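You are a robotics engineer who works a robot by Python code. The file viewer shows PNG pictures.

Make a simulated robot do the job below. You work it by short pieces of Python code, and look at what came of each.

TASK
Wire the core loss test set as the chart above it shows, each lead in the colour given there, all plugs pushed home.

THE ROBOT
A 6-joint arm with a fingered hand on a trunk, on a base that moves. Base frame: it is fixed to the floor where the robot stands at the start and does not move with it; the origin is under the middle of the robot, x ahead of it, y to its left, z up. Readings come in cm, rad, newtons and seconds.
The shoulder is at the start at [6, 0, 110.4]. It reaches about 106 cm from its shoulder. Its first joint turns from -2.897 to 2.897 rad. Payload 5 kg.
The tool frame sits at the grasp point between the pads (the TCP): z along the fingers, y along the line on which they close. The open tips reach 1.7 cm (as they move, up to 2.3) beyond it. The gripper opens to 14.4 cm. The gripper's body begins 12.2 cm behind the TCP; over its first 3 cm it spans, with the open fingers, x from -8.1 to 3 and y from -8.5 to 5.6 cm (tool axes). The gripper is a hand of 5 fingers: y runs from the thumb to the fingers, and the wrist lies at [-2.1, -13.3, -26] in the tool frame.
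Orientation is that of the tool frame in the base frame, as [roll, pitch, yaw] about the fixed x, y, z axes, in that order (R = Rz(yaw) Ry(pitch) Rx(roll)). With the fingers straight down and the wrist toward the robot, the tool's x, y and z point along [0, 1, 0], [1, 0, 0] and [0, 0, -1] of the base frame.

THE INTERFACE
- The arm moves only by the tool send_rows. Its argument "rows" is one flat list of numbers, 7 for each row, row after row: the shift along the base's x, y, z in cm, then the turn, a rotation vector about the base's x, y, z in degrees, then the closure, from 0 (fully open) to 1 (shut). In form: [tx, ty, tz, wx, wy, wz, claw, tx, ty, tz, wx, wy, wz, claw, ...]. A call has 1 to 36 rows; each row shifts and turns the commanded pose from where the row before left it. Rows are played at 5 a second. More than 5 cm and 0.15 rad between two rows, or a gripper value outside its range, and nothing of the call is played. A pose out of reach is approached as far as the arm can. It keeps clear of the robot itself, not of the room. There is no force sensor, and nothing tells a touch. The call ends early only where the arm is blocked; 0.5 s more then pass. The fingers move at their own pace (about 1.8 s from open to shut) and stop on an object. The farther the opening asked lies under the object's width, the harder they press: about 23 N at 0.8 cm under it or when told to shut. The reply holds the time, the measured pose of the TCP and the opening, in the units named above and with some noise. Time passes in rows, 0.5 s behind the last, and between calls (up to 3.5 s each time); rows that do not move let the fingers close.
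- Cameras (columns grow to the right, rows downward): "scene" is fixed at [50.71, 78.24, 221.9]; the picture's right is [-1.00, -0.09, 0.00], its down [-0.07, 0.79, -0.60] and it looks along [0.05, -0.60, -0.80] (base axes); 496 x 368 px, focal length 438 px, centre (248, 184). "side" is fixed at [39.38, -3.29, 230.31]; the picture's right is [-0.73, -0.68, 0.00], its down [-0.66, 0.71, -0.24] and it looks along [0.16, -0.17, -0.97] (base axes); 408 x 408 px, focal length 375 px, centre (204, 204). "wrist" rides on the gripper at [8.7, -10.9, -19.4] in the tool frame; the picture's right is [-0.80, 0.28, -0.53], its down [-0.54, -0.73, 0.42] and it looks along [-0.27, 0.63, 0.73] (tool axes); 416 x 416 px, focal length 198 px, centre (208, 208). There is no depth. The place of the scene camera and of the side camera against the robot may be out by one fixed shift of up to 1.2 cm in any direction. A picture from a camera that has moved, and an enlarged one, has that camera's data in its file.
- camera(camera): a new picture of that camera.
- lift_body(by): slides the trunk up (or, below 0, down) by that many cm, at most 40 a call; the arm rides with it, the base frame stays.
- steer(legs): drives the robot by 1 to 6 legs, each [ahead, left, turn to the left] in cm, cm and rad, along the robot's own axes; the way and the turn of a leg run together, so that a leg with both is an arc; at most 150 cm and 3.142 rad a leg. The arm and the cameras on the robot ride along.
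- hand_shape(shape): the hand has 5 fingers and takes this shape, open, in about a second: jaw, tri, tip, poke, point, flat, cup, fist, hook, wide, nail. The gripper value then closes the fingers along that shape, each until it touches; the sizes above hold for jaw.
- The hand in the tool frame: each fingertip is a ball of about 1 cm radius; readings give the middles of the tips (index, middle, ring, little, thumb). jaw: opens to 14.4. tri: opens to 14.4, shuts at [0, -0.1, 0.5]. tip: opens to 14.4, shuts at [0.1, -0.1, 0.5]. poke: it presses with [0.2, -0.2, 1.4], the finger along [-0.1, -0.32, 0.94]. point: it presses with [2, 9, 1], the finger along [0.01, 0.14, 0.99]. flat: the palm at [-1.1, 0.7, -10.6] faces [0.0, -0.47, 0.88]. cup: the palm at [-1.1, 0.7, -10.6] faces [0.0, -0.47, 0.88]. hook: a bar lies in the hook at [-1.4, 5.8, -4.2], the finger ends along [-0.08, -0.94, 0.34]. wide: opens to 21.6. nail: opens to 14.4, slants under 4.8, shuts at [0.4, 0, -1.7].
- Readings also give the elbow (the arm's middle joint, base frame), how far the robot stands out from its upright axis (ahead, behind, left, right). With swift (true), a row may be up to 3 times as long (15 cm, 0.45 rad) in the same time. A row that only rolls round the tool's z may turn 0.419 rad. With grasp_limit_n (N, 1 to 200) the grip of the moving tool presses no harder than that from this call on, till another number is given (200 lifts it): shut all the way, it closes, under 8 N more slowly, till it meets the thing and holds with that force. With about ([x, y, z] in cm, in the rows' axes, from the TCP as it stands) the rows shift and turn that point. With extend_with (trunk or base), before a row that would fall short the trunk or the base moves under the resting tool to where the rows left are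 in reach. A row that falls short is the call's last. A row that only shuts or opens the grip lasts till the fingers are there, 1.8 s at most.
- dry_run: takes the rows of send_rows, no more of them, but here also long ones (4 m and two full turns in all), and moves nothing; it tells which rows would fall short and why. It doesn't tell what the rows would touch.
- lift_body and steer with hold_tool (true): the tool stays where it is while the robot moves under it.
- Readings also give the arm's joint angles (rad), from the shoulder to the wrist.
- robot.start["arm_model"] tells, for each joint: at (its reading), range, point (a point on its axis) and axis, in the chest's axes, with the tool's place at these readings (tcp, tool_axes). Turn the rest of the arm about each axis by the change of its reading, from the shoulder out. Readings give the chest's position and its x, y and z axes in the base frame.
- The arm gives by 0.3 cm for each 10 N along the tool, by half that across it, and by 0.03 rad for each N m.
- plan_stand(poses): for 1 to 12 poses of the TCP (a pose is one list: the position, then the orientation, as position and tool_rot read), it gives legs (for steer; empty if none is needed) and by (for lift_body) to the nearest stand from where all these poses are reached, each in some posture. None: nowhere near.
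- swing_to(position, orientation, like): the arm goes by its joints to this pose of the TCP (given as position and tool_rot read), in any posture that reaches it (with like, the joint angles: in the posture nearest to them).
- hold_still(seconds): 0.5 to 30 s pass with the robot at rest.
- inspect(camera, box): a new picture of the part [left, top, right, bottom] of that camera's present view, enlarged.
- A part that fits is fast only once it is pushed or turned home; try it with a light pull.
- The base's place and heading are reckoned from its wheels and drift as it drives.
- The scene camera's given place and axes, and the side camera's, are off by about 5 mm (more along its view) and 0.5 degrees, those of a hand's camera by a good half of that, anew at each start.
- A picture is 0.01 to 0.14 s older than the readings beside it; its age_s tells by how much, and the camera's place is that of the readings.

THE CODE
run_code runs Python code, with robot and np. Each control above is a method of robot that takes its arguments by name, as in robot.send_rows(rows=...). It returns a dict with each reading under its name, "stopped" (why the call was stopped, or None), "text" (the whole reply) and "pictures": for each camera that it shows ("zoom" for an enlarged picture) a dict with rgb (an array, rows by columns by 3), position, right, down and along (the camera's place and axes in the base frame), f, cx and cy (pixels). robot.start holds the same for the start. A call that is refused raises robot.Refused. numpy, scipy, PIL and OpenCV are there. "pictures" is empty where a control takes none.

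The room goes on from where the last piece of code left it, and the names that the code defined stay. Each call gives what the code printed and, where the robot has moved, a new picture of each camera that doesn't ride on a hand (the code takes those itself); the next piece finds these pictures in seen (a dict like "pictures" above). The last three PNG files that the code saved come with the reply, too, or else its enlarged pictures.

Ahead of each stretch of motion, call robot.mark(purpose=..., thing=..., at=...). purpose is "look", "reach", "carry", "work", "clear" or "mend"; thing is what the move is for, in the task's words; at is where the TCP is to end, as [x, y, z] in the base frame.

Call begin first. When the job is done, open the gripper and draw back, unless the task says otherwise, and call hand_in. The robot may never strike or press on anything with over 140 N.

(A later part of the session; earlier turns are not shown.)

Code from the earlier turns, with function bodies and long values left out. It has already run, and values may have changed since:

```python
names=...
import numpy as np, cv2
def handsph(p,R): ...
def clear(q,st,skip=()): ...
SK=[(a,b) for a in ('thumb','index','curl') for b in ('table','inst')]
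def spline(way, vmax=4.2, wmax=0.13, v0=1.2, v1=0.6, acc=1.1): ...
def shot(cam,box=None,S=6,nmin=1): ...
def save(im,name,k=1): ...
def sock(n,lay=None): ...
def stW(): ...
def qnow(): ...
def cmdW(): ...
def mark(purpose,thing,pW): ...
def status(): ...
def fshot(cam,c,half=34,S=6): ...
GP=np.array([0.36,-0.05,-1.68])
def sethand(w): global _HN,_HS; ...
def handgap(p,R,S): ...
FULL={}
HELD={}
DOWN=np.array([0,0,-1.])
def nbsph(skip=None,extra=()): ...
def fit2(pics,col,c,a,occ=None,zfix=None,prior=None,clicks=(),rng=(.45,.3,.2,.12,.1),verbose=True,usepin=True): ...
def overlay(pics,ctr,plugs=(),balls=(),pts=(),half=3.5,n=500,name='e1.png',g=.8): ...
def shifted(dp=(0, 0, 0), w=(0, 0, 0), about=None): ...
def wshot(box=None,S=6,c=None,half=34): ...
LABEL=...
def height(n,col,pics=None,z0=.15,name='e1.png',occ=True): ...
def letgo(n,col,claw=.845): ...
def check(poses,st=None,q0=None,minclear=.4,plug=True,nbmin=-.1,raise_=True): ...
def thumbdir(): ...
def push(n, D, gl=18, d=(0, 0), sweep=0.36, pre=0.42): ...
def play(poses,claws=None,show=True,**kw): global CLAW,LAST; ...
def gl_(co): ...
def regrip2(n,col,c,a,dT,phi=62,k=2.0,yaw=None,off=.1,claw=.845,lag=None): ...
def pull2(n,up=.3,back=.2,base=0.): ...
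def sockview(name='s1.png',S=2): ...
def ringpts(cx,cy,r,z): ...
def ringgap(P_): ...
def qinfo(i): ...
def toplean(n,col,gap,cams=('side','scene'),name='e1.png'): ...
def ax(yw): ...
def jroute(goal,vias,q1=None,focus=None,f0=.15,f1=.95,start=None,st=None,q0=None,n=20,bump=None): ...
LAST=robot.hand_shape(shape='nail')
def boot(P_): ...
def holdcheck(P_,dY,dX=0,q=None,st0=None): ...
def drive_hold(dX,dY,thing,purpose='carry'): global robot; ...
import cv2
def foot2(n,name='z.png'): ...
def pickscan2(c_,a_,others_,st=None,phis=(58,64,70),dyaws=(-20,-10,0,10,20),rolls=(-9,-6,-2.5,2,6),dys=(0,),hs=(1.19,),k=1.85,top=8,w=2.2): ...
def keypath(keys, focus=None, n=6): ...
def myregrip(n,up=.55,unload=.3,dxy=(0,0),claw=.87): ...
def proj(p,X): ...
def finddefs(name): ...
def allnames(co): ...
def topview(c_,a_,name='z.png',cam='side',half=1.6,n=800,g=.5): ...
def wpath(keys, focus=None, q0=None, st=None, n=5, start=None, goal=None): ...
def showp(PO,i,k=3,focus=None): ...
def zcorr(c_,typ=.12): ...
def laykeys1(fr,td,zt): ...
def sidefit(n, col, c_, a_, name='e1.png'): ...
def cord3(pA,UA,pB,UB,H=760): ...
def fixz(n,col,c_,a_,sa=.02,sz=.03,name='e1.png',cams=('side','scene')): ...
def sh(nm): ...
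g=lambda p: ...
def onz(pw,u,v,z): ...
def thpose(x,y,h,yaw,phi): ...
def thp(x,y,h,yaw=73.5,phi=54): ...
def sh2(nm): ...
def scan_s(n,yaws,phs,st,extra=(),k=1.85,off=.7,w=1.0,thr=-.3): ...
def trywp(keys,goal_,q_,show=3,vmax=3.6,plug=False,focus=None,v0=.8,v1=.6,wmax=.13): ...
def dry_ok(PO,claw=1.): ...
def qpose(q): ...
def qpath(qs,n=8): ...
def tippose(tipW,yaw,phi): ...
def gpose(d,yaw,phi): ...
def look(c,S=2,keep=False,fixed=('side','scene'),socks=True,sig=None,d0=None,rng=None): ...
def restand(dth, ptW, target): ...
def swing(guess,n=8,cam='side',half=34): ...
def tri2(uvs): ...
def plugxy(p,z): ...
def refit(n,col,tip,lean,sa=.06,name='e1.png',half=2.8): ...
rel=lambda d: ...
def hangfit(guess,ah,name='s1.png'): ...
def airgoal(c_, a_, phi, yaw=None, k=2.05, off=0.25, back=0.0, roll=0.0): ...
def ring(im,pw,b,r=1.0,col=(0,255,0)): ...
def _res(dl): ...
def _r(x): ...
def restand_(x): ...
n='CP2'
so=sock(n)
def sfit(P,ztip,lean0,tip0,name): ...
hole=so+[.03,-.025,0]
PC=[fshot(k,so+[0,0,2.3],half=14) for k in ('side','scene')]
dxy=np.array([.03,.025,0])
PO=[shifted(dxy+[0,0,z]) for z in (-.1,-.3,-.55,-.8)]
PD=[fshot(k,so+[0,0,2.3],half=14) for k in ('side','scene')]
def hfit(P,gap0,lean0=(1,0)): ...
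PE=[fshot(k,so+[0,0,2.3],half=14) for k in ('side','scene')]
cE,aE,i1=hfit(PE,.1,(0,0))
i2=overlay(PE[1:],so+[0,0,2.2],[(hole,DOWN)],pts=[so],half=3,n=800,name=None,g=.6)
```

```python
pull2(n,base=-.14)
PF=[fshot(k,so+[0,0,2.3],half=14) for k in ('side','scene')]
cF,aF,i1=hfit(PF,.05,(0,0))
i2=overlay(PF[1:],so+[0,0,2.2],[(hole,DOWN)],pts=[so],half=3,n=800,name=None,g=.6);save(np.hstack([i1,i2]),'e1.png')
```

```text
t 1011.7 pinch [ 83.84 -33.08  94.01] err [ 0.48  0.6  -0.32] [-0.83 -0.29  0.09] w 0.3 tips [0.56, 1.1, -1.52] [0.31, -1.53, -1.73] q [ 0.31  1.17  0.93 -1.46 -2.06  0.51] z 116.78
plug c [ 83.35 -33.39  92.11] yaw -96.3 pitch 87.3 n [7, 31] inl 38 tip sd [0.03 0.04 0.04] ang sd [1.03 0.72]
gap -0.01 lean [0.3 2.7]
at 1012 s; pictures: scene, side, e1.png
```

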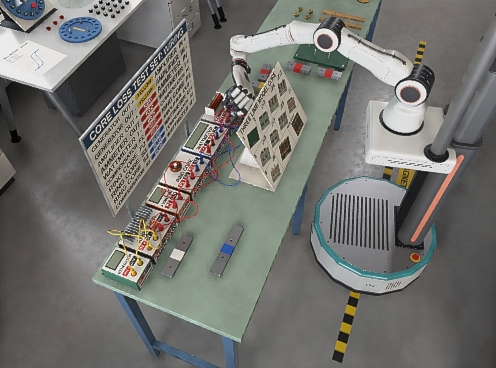

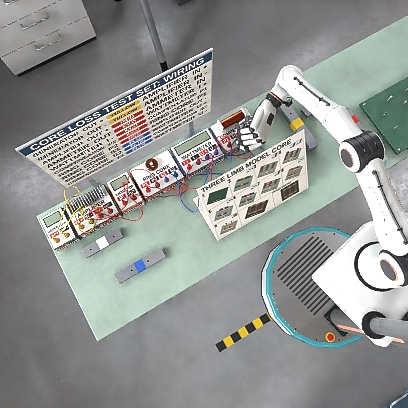

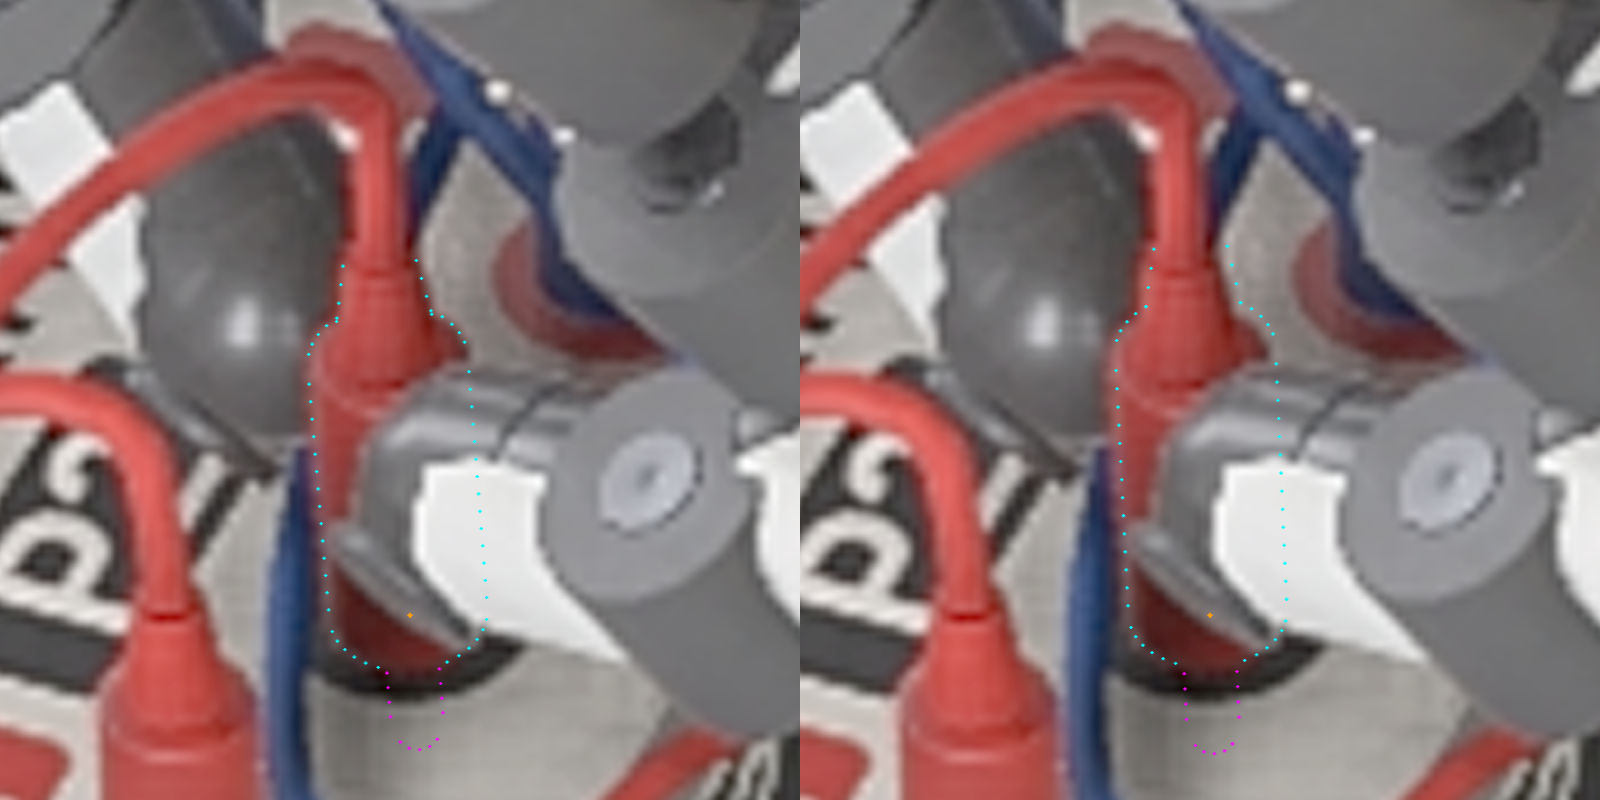

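```python
sethand(2.0);print('%.1f %s-%s'%clear(qnow(),stW(),SK),handgap(*cmdW(),nbsph(n)))
letgo(n,'r',claw=.86);status()
w=wshot(c=sock(n)+[0,0,3],half=60,S=6);save((255*(cv2.resize(w['rgb'],(1000,1000),interpolation=cv2.INTER_CUBIC)/255.)**.6).astype(np.uint8),'e3.png')
PG=[fshot(k,so+[0,0,2.3],half=24) for k in ('side','scene')]
overlay(PG,so+[0,0,3],[(hole,DOWN)],half=7,n=750,name='e1.png',g=.65);
```

```text
-0.2 thumb-coil {'palm': 3.11, 'thumb': 1.25, 'index': 2.17, 'curl': 1.48, 'cam': 12.48}
t 1013.5 pinch [ 83.89 -33.04  94.16] err [ 0.53  0.64 -0.09] [-0.83 -0.29  0.09] w 2.08 tips [0.43, 2.06, -1.56] [0.3, -2.11, -1.74] q [ 0.31  1.17  0.93 -1.46 -2.06  0.51] z 116.8
at 1014 s; pictures: scene, side, e3.png, e1.png
```

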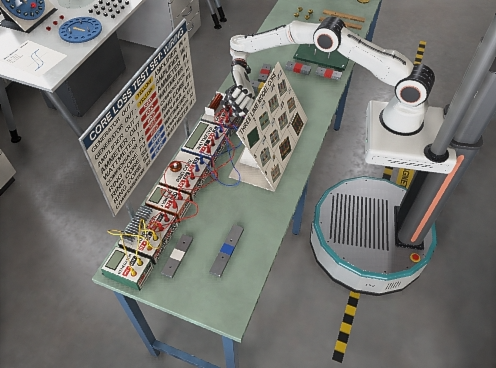

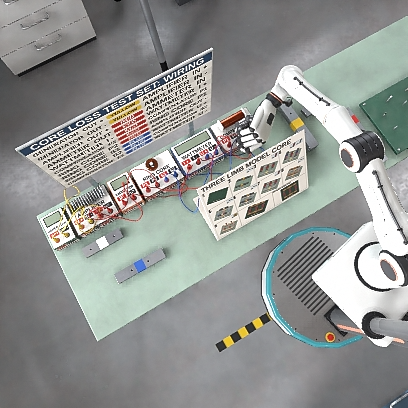

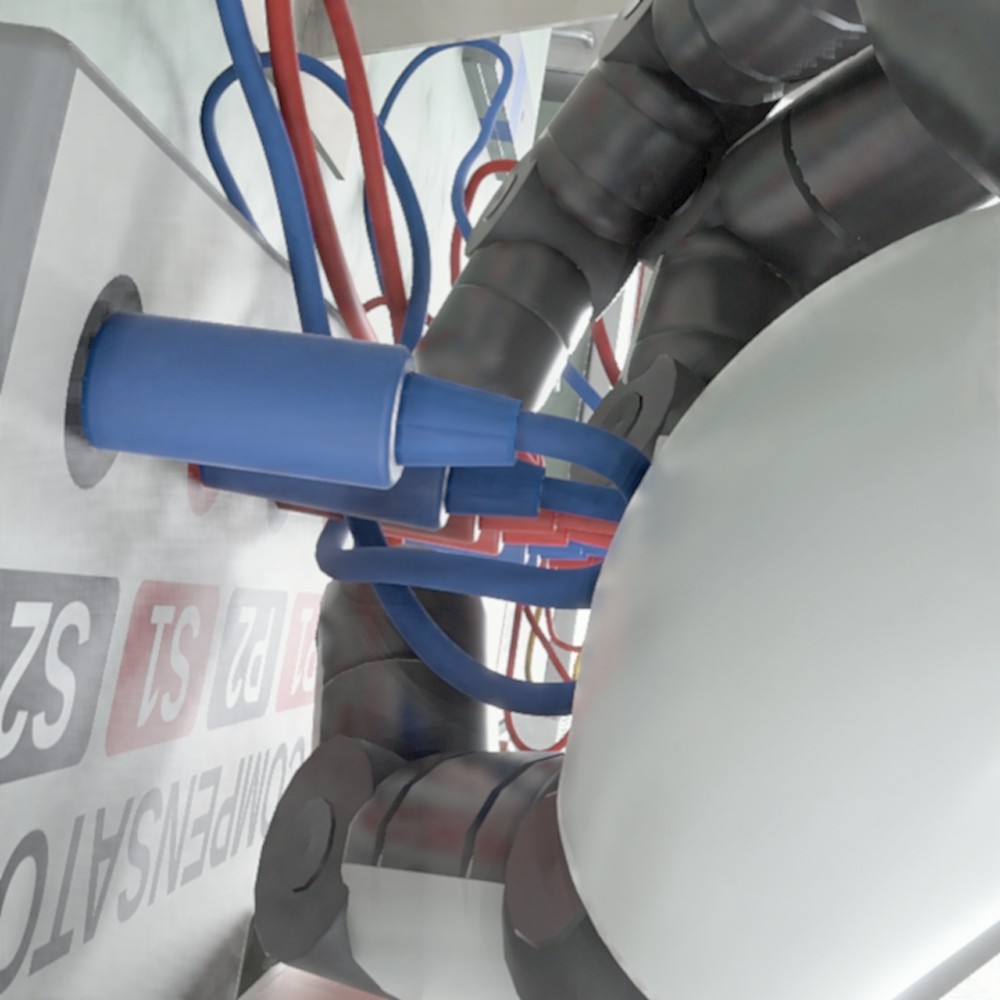

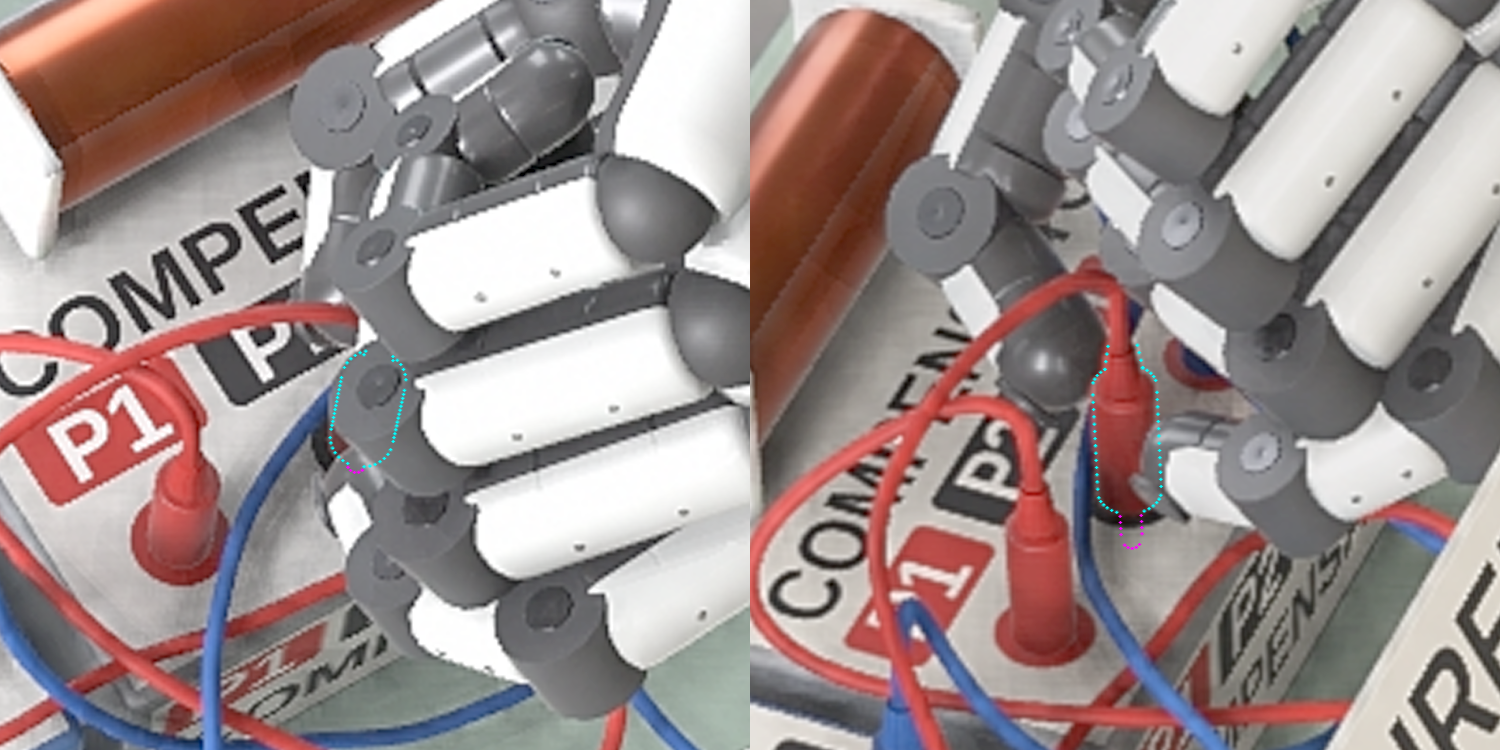

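```python
pc,Rc=cmdW();g0=pc+Rc@GP;td=thumbdir()
way=[(pc,Rc),shifted(-.2*td+[0,0,1.2]),shifted(-.45*td+[0,0,3.5]),shifted(-.6*td+[0,0,9]),shifted([-2.5,-1,20]),shifted([-9,-5,30],[0,0,-.1]),shifted([-20,-11,35],[0,0,-.3])]
PO=spline(way,vmax=4.0,v0=.6,v1=.8)
cl=[float(np.interp((P_[0]+P_[1]@GP)[2],[106,126],[.86,0.])) for P_ in PO]
sethand(2.1);i=check(PO,plug=False,raise_=False)
for P_,q,c_ in zip(PO,i['qs'],cl):
    sethand(max(2.1,14.4*(1-c_)));print(np.round(P_[0]+P_[1]@GP,1),round(c_,2),'%.1f %s-%s'%clear(q,stW(),()),np.round(q,2))
sethand(2.1);dry_ok(PO,.86)
```

```text
n 15 lim 0.54 man 6.3 jump 0.12 clear 0.5 thumb-coil@0 seated 0.6 plug 9.0
[ 83.2 -33.6  95.4] 0.86 0.5 thumb-coil [ 0.32  1.14  0.98 -1.45 -2.07  0.51]
[ 83.  -33.5  97.6] 0.86 1.2 thumb-coil [ 0.32  1.09  1.   -1.44 -2.08  0.53]
[ 82.9 -33.4 100.9] 0.86 4.0 thumb-coil [ 0.32  1.04  1.02 -1.42 -2.11  0.58]
[ 82.7 -33.5 104.9] 0.86 4.7 index-card [ 0.32  0.98  1.03 -1.38 -2.16  0.65]
[ 82.2 -33.8 108.8] 0.74 4.3 index-card [ 0.33  0.91  1.04 -1.35 -2.21  0.72]
[ 81.3 -34.4 112.6] 0.58 3.8 index-card [ 0.34  0.85  1.06 -1.31 -2.26  0.8 ]
[ 80.1 -35.2 116.3] 0.42 5.3 index-card [ 0.35  0.77  1.09 -1.27 -2.31  0.86]
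[ 78.2 -36.3 119.7] 0.27 7.3 index-card [ 0.37  0.67  1.17 -1.26 -2.33  0.88]
[ 75.9 -37.6 122.6] 0.14 9.8 index-card [ 0.41  0.56  1.28 -1.26 -2.32  0.89]
[ 73.1 -39.2 125. ] 0.04 12.4 index-card [ 0.45  0.44  1.39 -1.26 -2.31  0.89]
[ 70.2 -40.8 126.8] 0.0 14.7 thumb-card [ 0.49  0.33  1.51 -1.26 -2.31  0.88]
[ 67.6 -42.1 128. ] 0.0 14.6 thumb-card [ 0.54  0.24  1.6  -1.27 -2.3   0.88]
[ 65.5 -43.2 128.7] 0.0 14.7 thumb-card [ 0.58  0.17  1.68 -1.27 -2.3   0.88]
[ 64.  -43.9 129.1] 0.0 14.9 thumb-card [ 0.61  0.12  1.73 -1.27 -2.3   0.87]
[ 63.  -44.4 129.2] 0.0 15.1 thumb-card [ 0.63  0.08  1.77 -1.27 -2.3   0.87]
every row is in reach
fingertips at the last pose, as now bent (base frame): [[44.8, -59.3, 129.2], [43.2, -63.3, 133.3], [43.9, -63.8, 135.9], [44.2, -64.0, 137.7], [46.6, -63.1, 129.0]]
at 1014 s; pictures: scene, side
```

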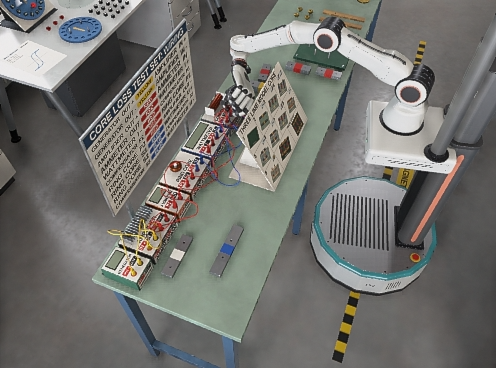

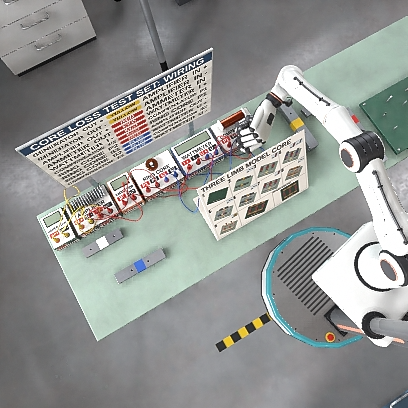

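```python
cl=[float(np.interp((P_[0]+P_[1]@GP)[2],[112,128],[.86,0.])) for P_ in PO]
mark('clear','plug in '+LABEL[n],PO[-1][0]);play(PO,cl,grasp_limit_n=6)
pp_=shot('side',[30,85,290,290],5);save(pp_['rgb'],'e2.png')
pp_=shot('scene',[85,70,275,310],5);save(pp_['rgb'],'e3.png')
print(FULL)
ims=[]
for nn in names:
    ims.append(cv2.resize(height(nn,FULL[nn],name=None,occ=False),(400,200),interpolation=cv2.INTER_AREA))
save(np.vstack([np.hstack(ims[i:i+4]) for i in range(0,20,4)]),'e1.png')
```

```text
t 1017.0 pinch [ 63.45 -43.96 129.13] err [ 0.5   0.48 -0.11] [-0.67 -0.38  0.05] w 12.98 tips [-0.07, 8.02, 0.38] [0.06, -8.25, 0.35] q [ 0.61  0.09  1.75 -1.29 -2.27  0.86] z 116.77
{'MO': 'r', 'WI+': 'r', 'AI+': 'y', 'G+': 'y', 'WI-': 'r', 'CP1': 'r', 'WU-': 'b', 'CS1': 'b', 'AI-': 'y', 'G-': 'y', 'RS2': 'b', 'CS2': 'b', 'AO+': 'r', 'MI': 'r', 'RS1': 'b', 'WU+': 'b', 'AO-': 'r', 'RP2': 'r', 'RP1': 'r', 'CP2': 'r'}
G+ gap 0.04 sd 0.03 lean [-0.24 -0.9 ] n [53, 54]
G- gap -0.01 sd 0.03 lean [-1.02  0.82] n [46, 50]
AI+ gap 0.02 sd 0.03 lean [ 0.07 -0.33] n [43, 40]
AI- gap -0.01 sd 0.03 lean [ 0.3  -0.12] n [42, 47]
AO+ gap -0.02 sd 0.05 lean [0.13 0.56] n [9, 13]
AO- gap -0.03 sd 0.03 lean [0.49 0.23] n [45, 55]
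MI gap 0.07 sd 0.06 lean [-0.38  0.22] n [20, 15]
MO gap -0.06 sd 0.04 lean [ 0.02 -0.65] n [23, 43]
RP1 gap -0.07 sd 0.04 lean [-0.05 -0.19] n [12, 30]
RP2 gap -0.02 sd 0.03 lean [ 0.06 -0.59] n [40, 47]
RS1 gap 0.07 sd 0.03 lean [-0.16 -0.39] n [56, 58]
RS2 gap 0.01 sd 0.03 lean [ 0.28 -0.15] n [30, 39]
WI+ gap -0.05 sd 0.04 lean [ 0.61 -0.03] n [20, 22]
WI- gap -0.02 sd 0.03 lean [-0.42 -0.49] n [46, 46]
WU+ gap 0.04 sd 0.03 lean [-0.89  0.34] n [51, 52]
WU- gap 0.03 sd 0.03 lean [-0.03 -0.52] n [30, 38]
CP1 gap -0.05 sd 0.04 lean [0.64 0.34] n [24, 37]
CP2 gap -0.02 sd 0.02 lean [0.47 0.9 ] n [54, 56]
CS1 gap 0.08 sd 0.03 lean [0.35 0.51] n [41, 50]
CS2 gap 0.02 sd 0.02 lean [-1.4  -0.15] n [54, 58]
at 1066 s; pictures: scene, side, e2.png, e3.png, e1.png
```

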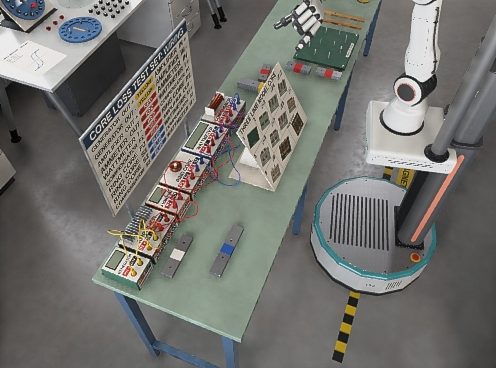

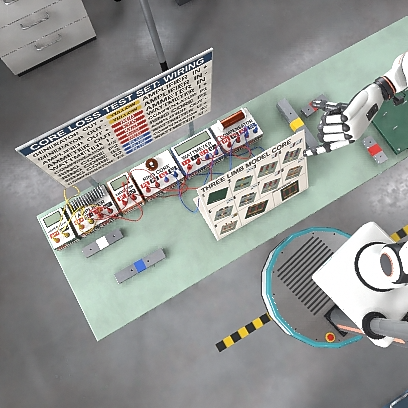

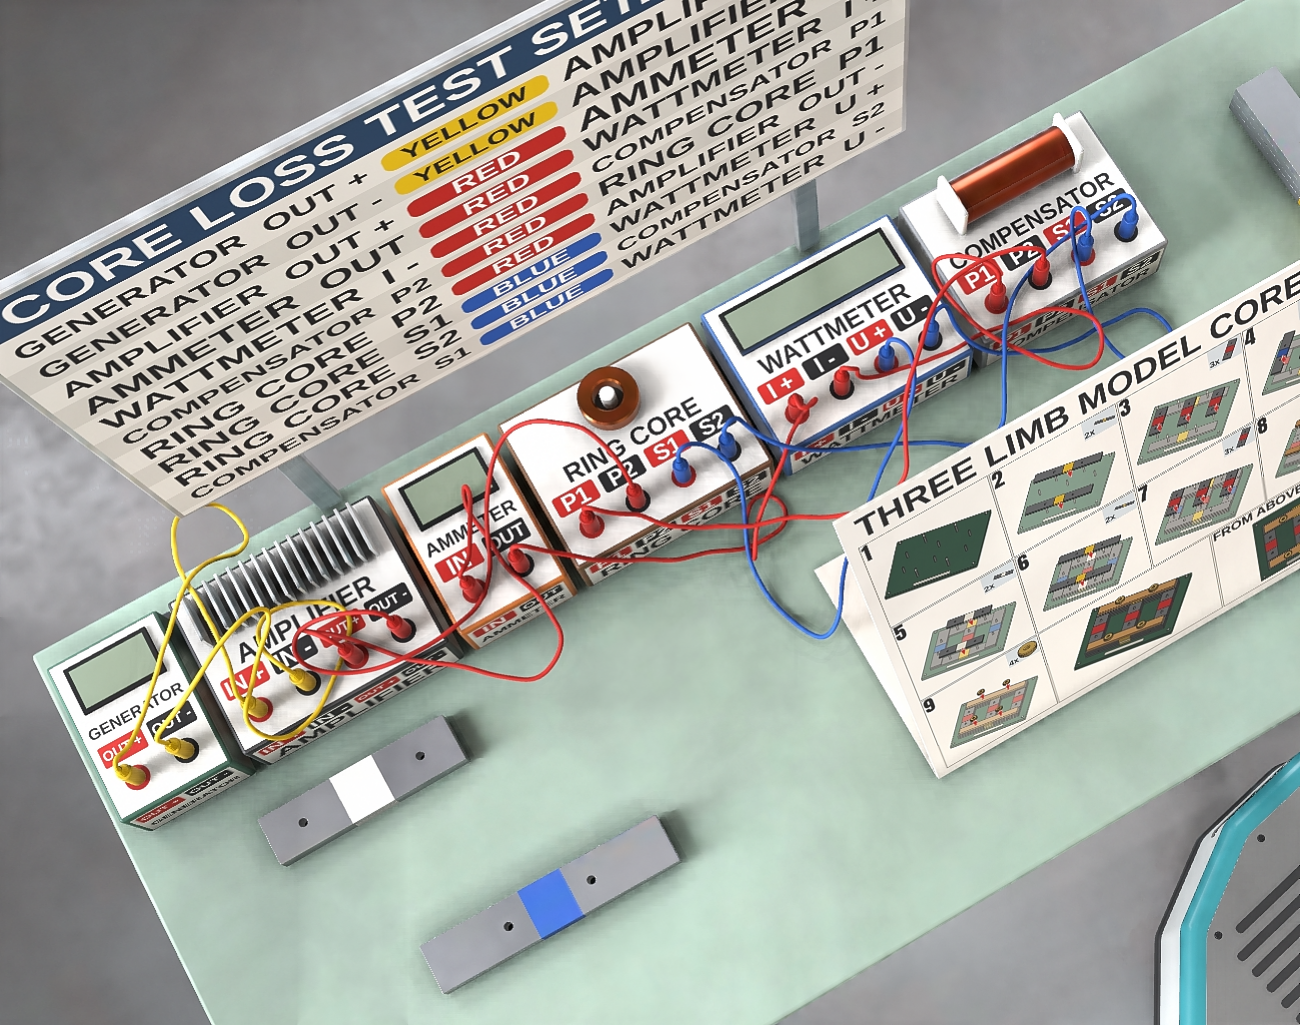

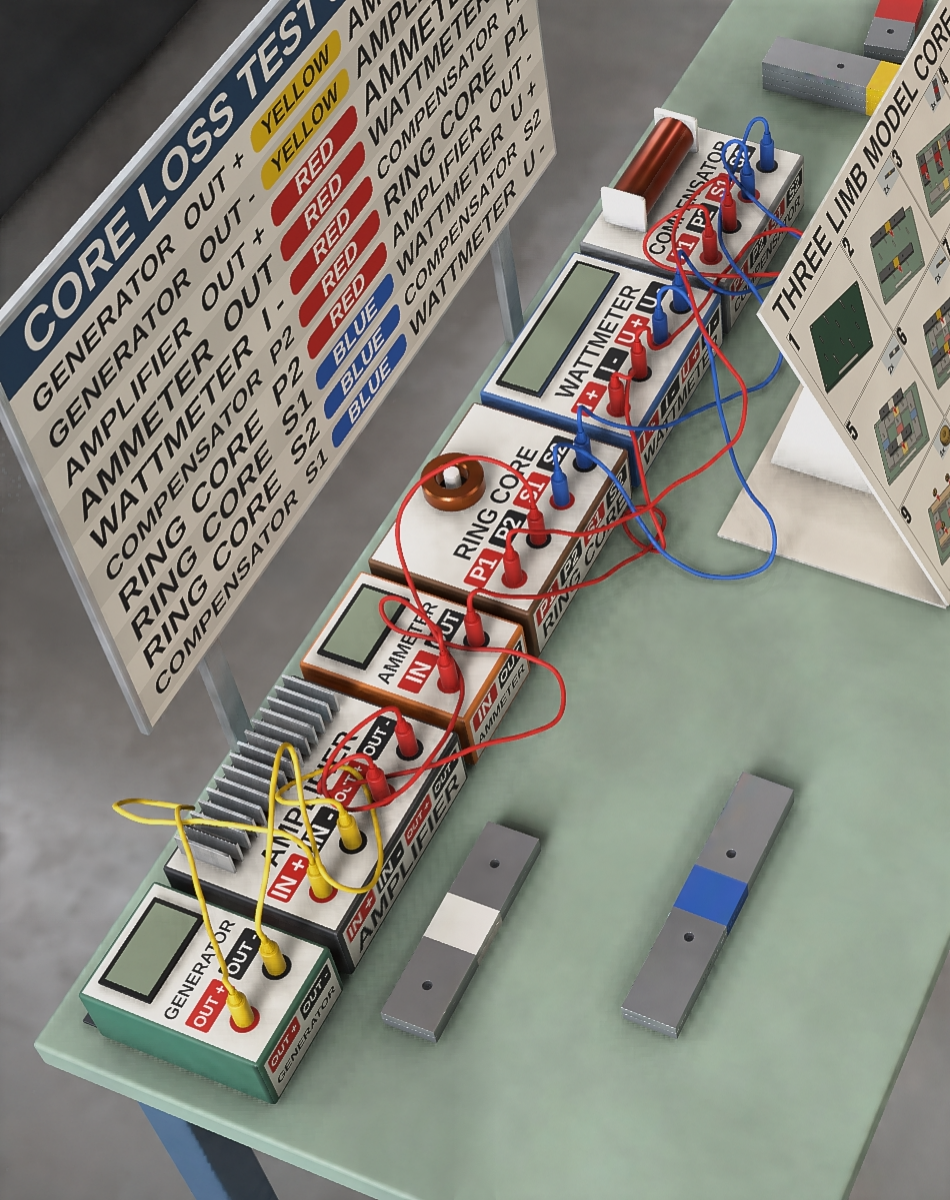

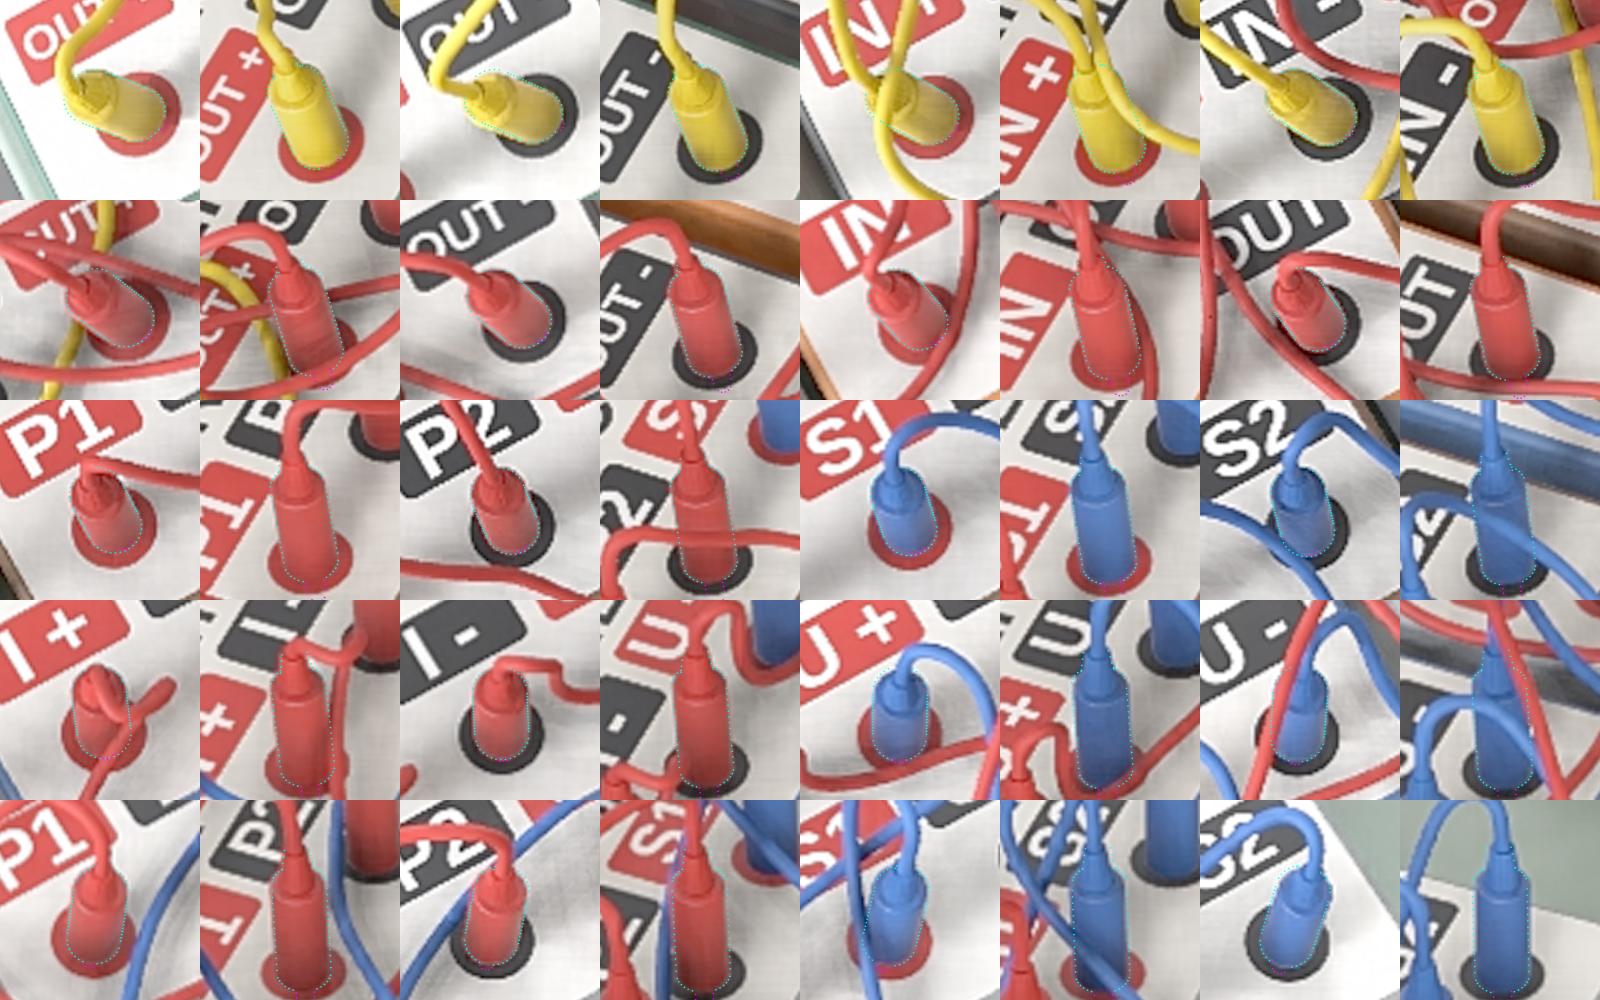

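```python
ims=[]
for k in ('side','scene'):
    a0=robot.start['pictures'][k]['rgb'];a1=robot.camera(camera=k)['pictures'][k]['rgb']
    ims.append(cv2.resize(np.hstack([a0,a1]),None,fx=1.8,fy=1.8,interpolation=cv2.INTER_CUBIC))
save(ims[0],'e1.png');save(ims[1],'e2.png')
pp_=shot('side',[10,40,220,195],6);save(pp_['rgb'],'e3.png')
```

```text
at 1076 s; pictures: e1.png, e2.png, e3.png
```

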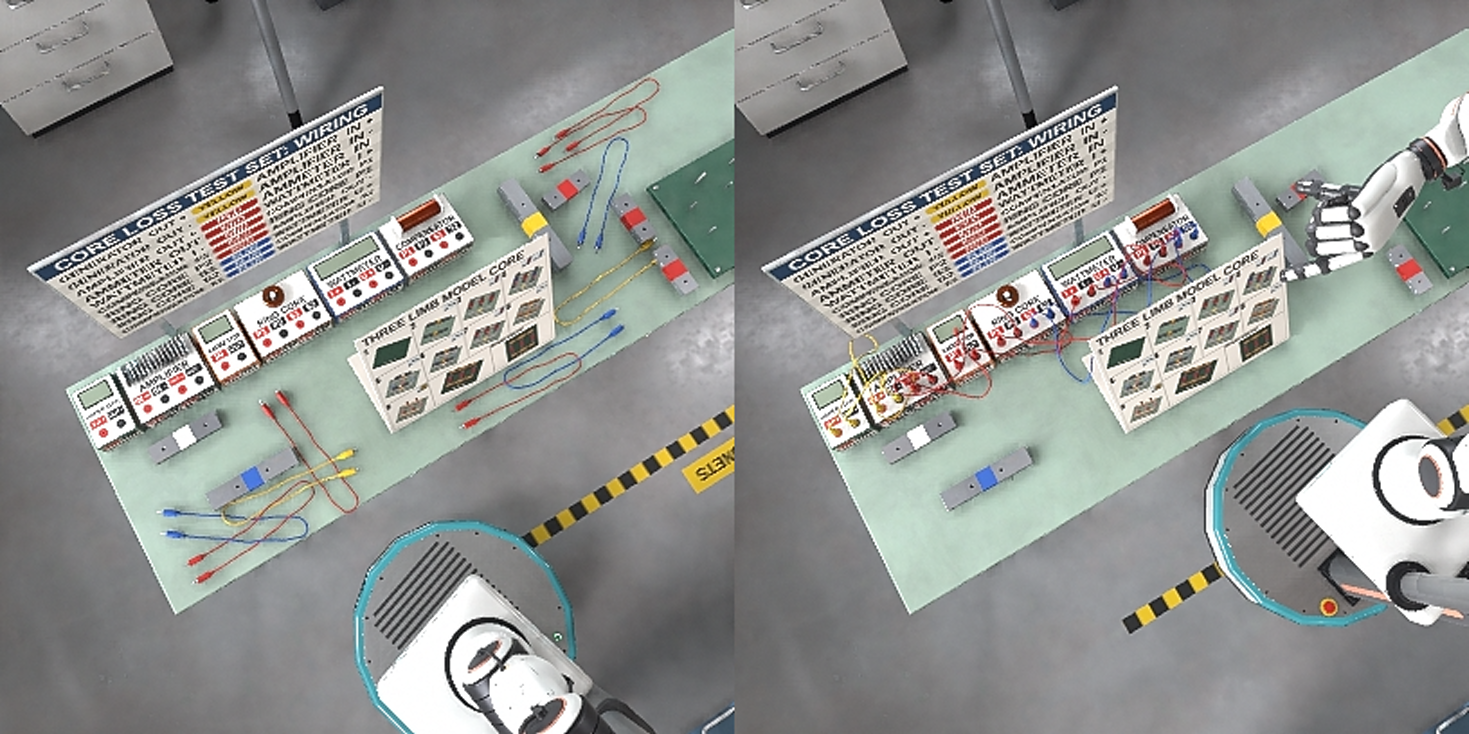

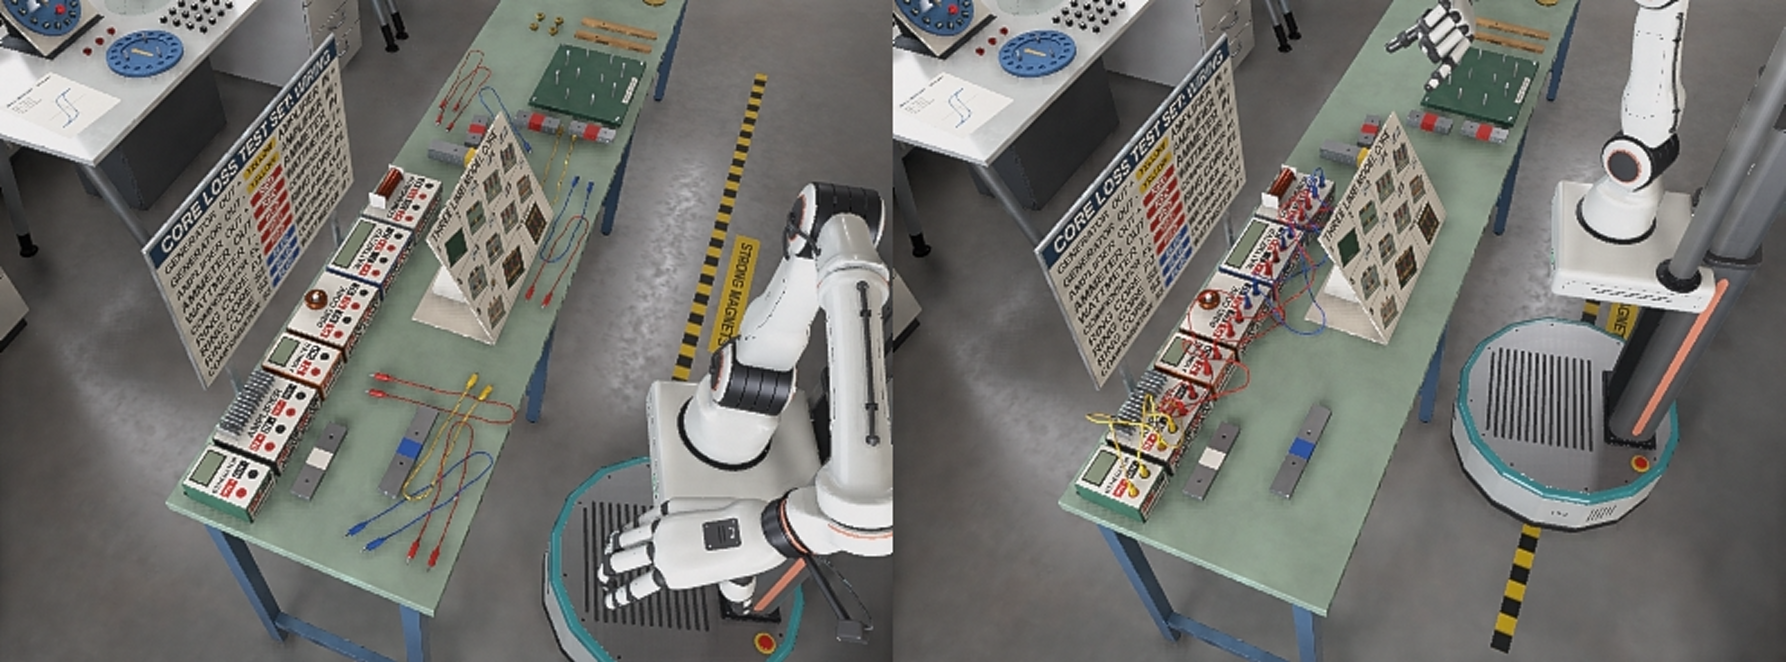

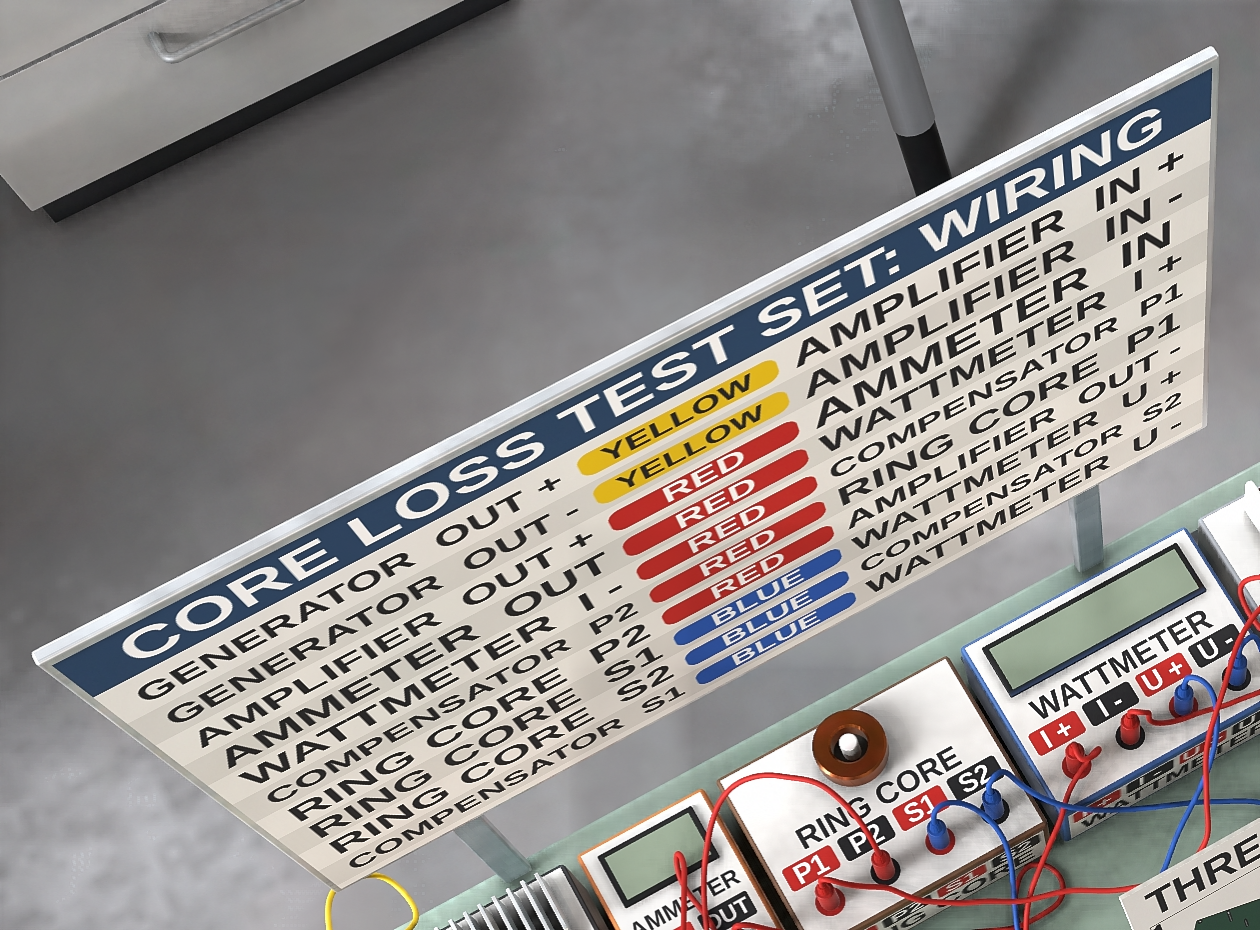

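Request:
hand_in()

```text
Handed in.
```

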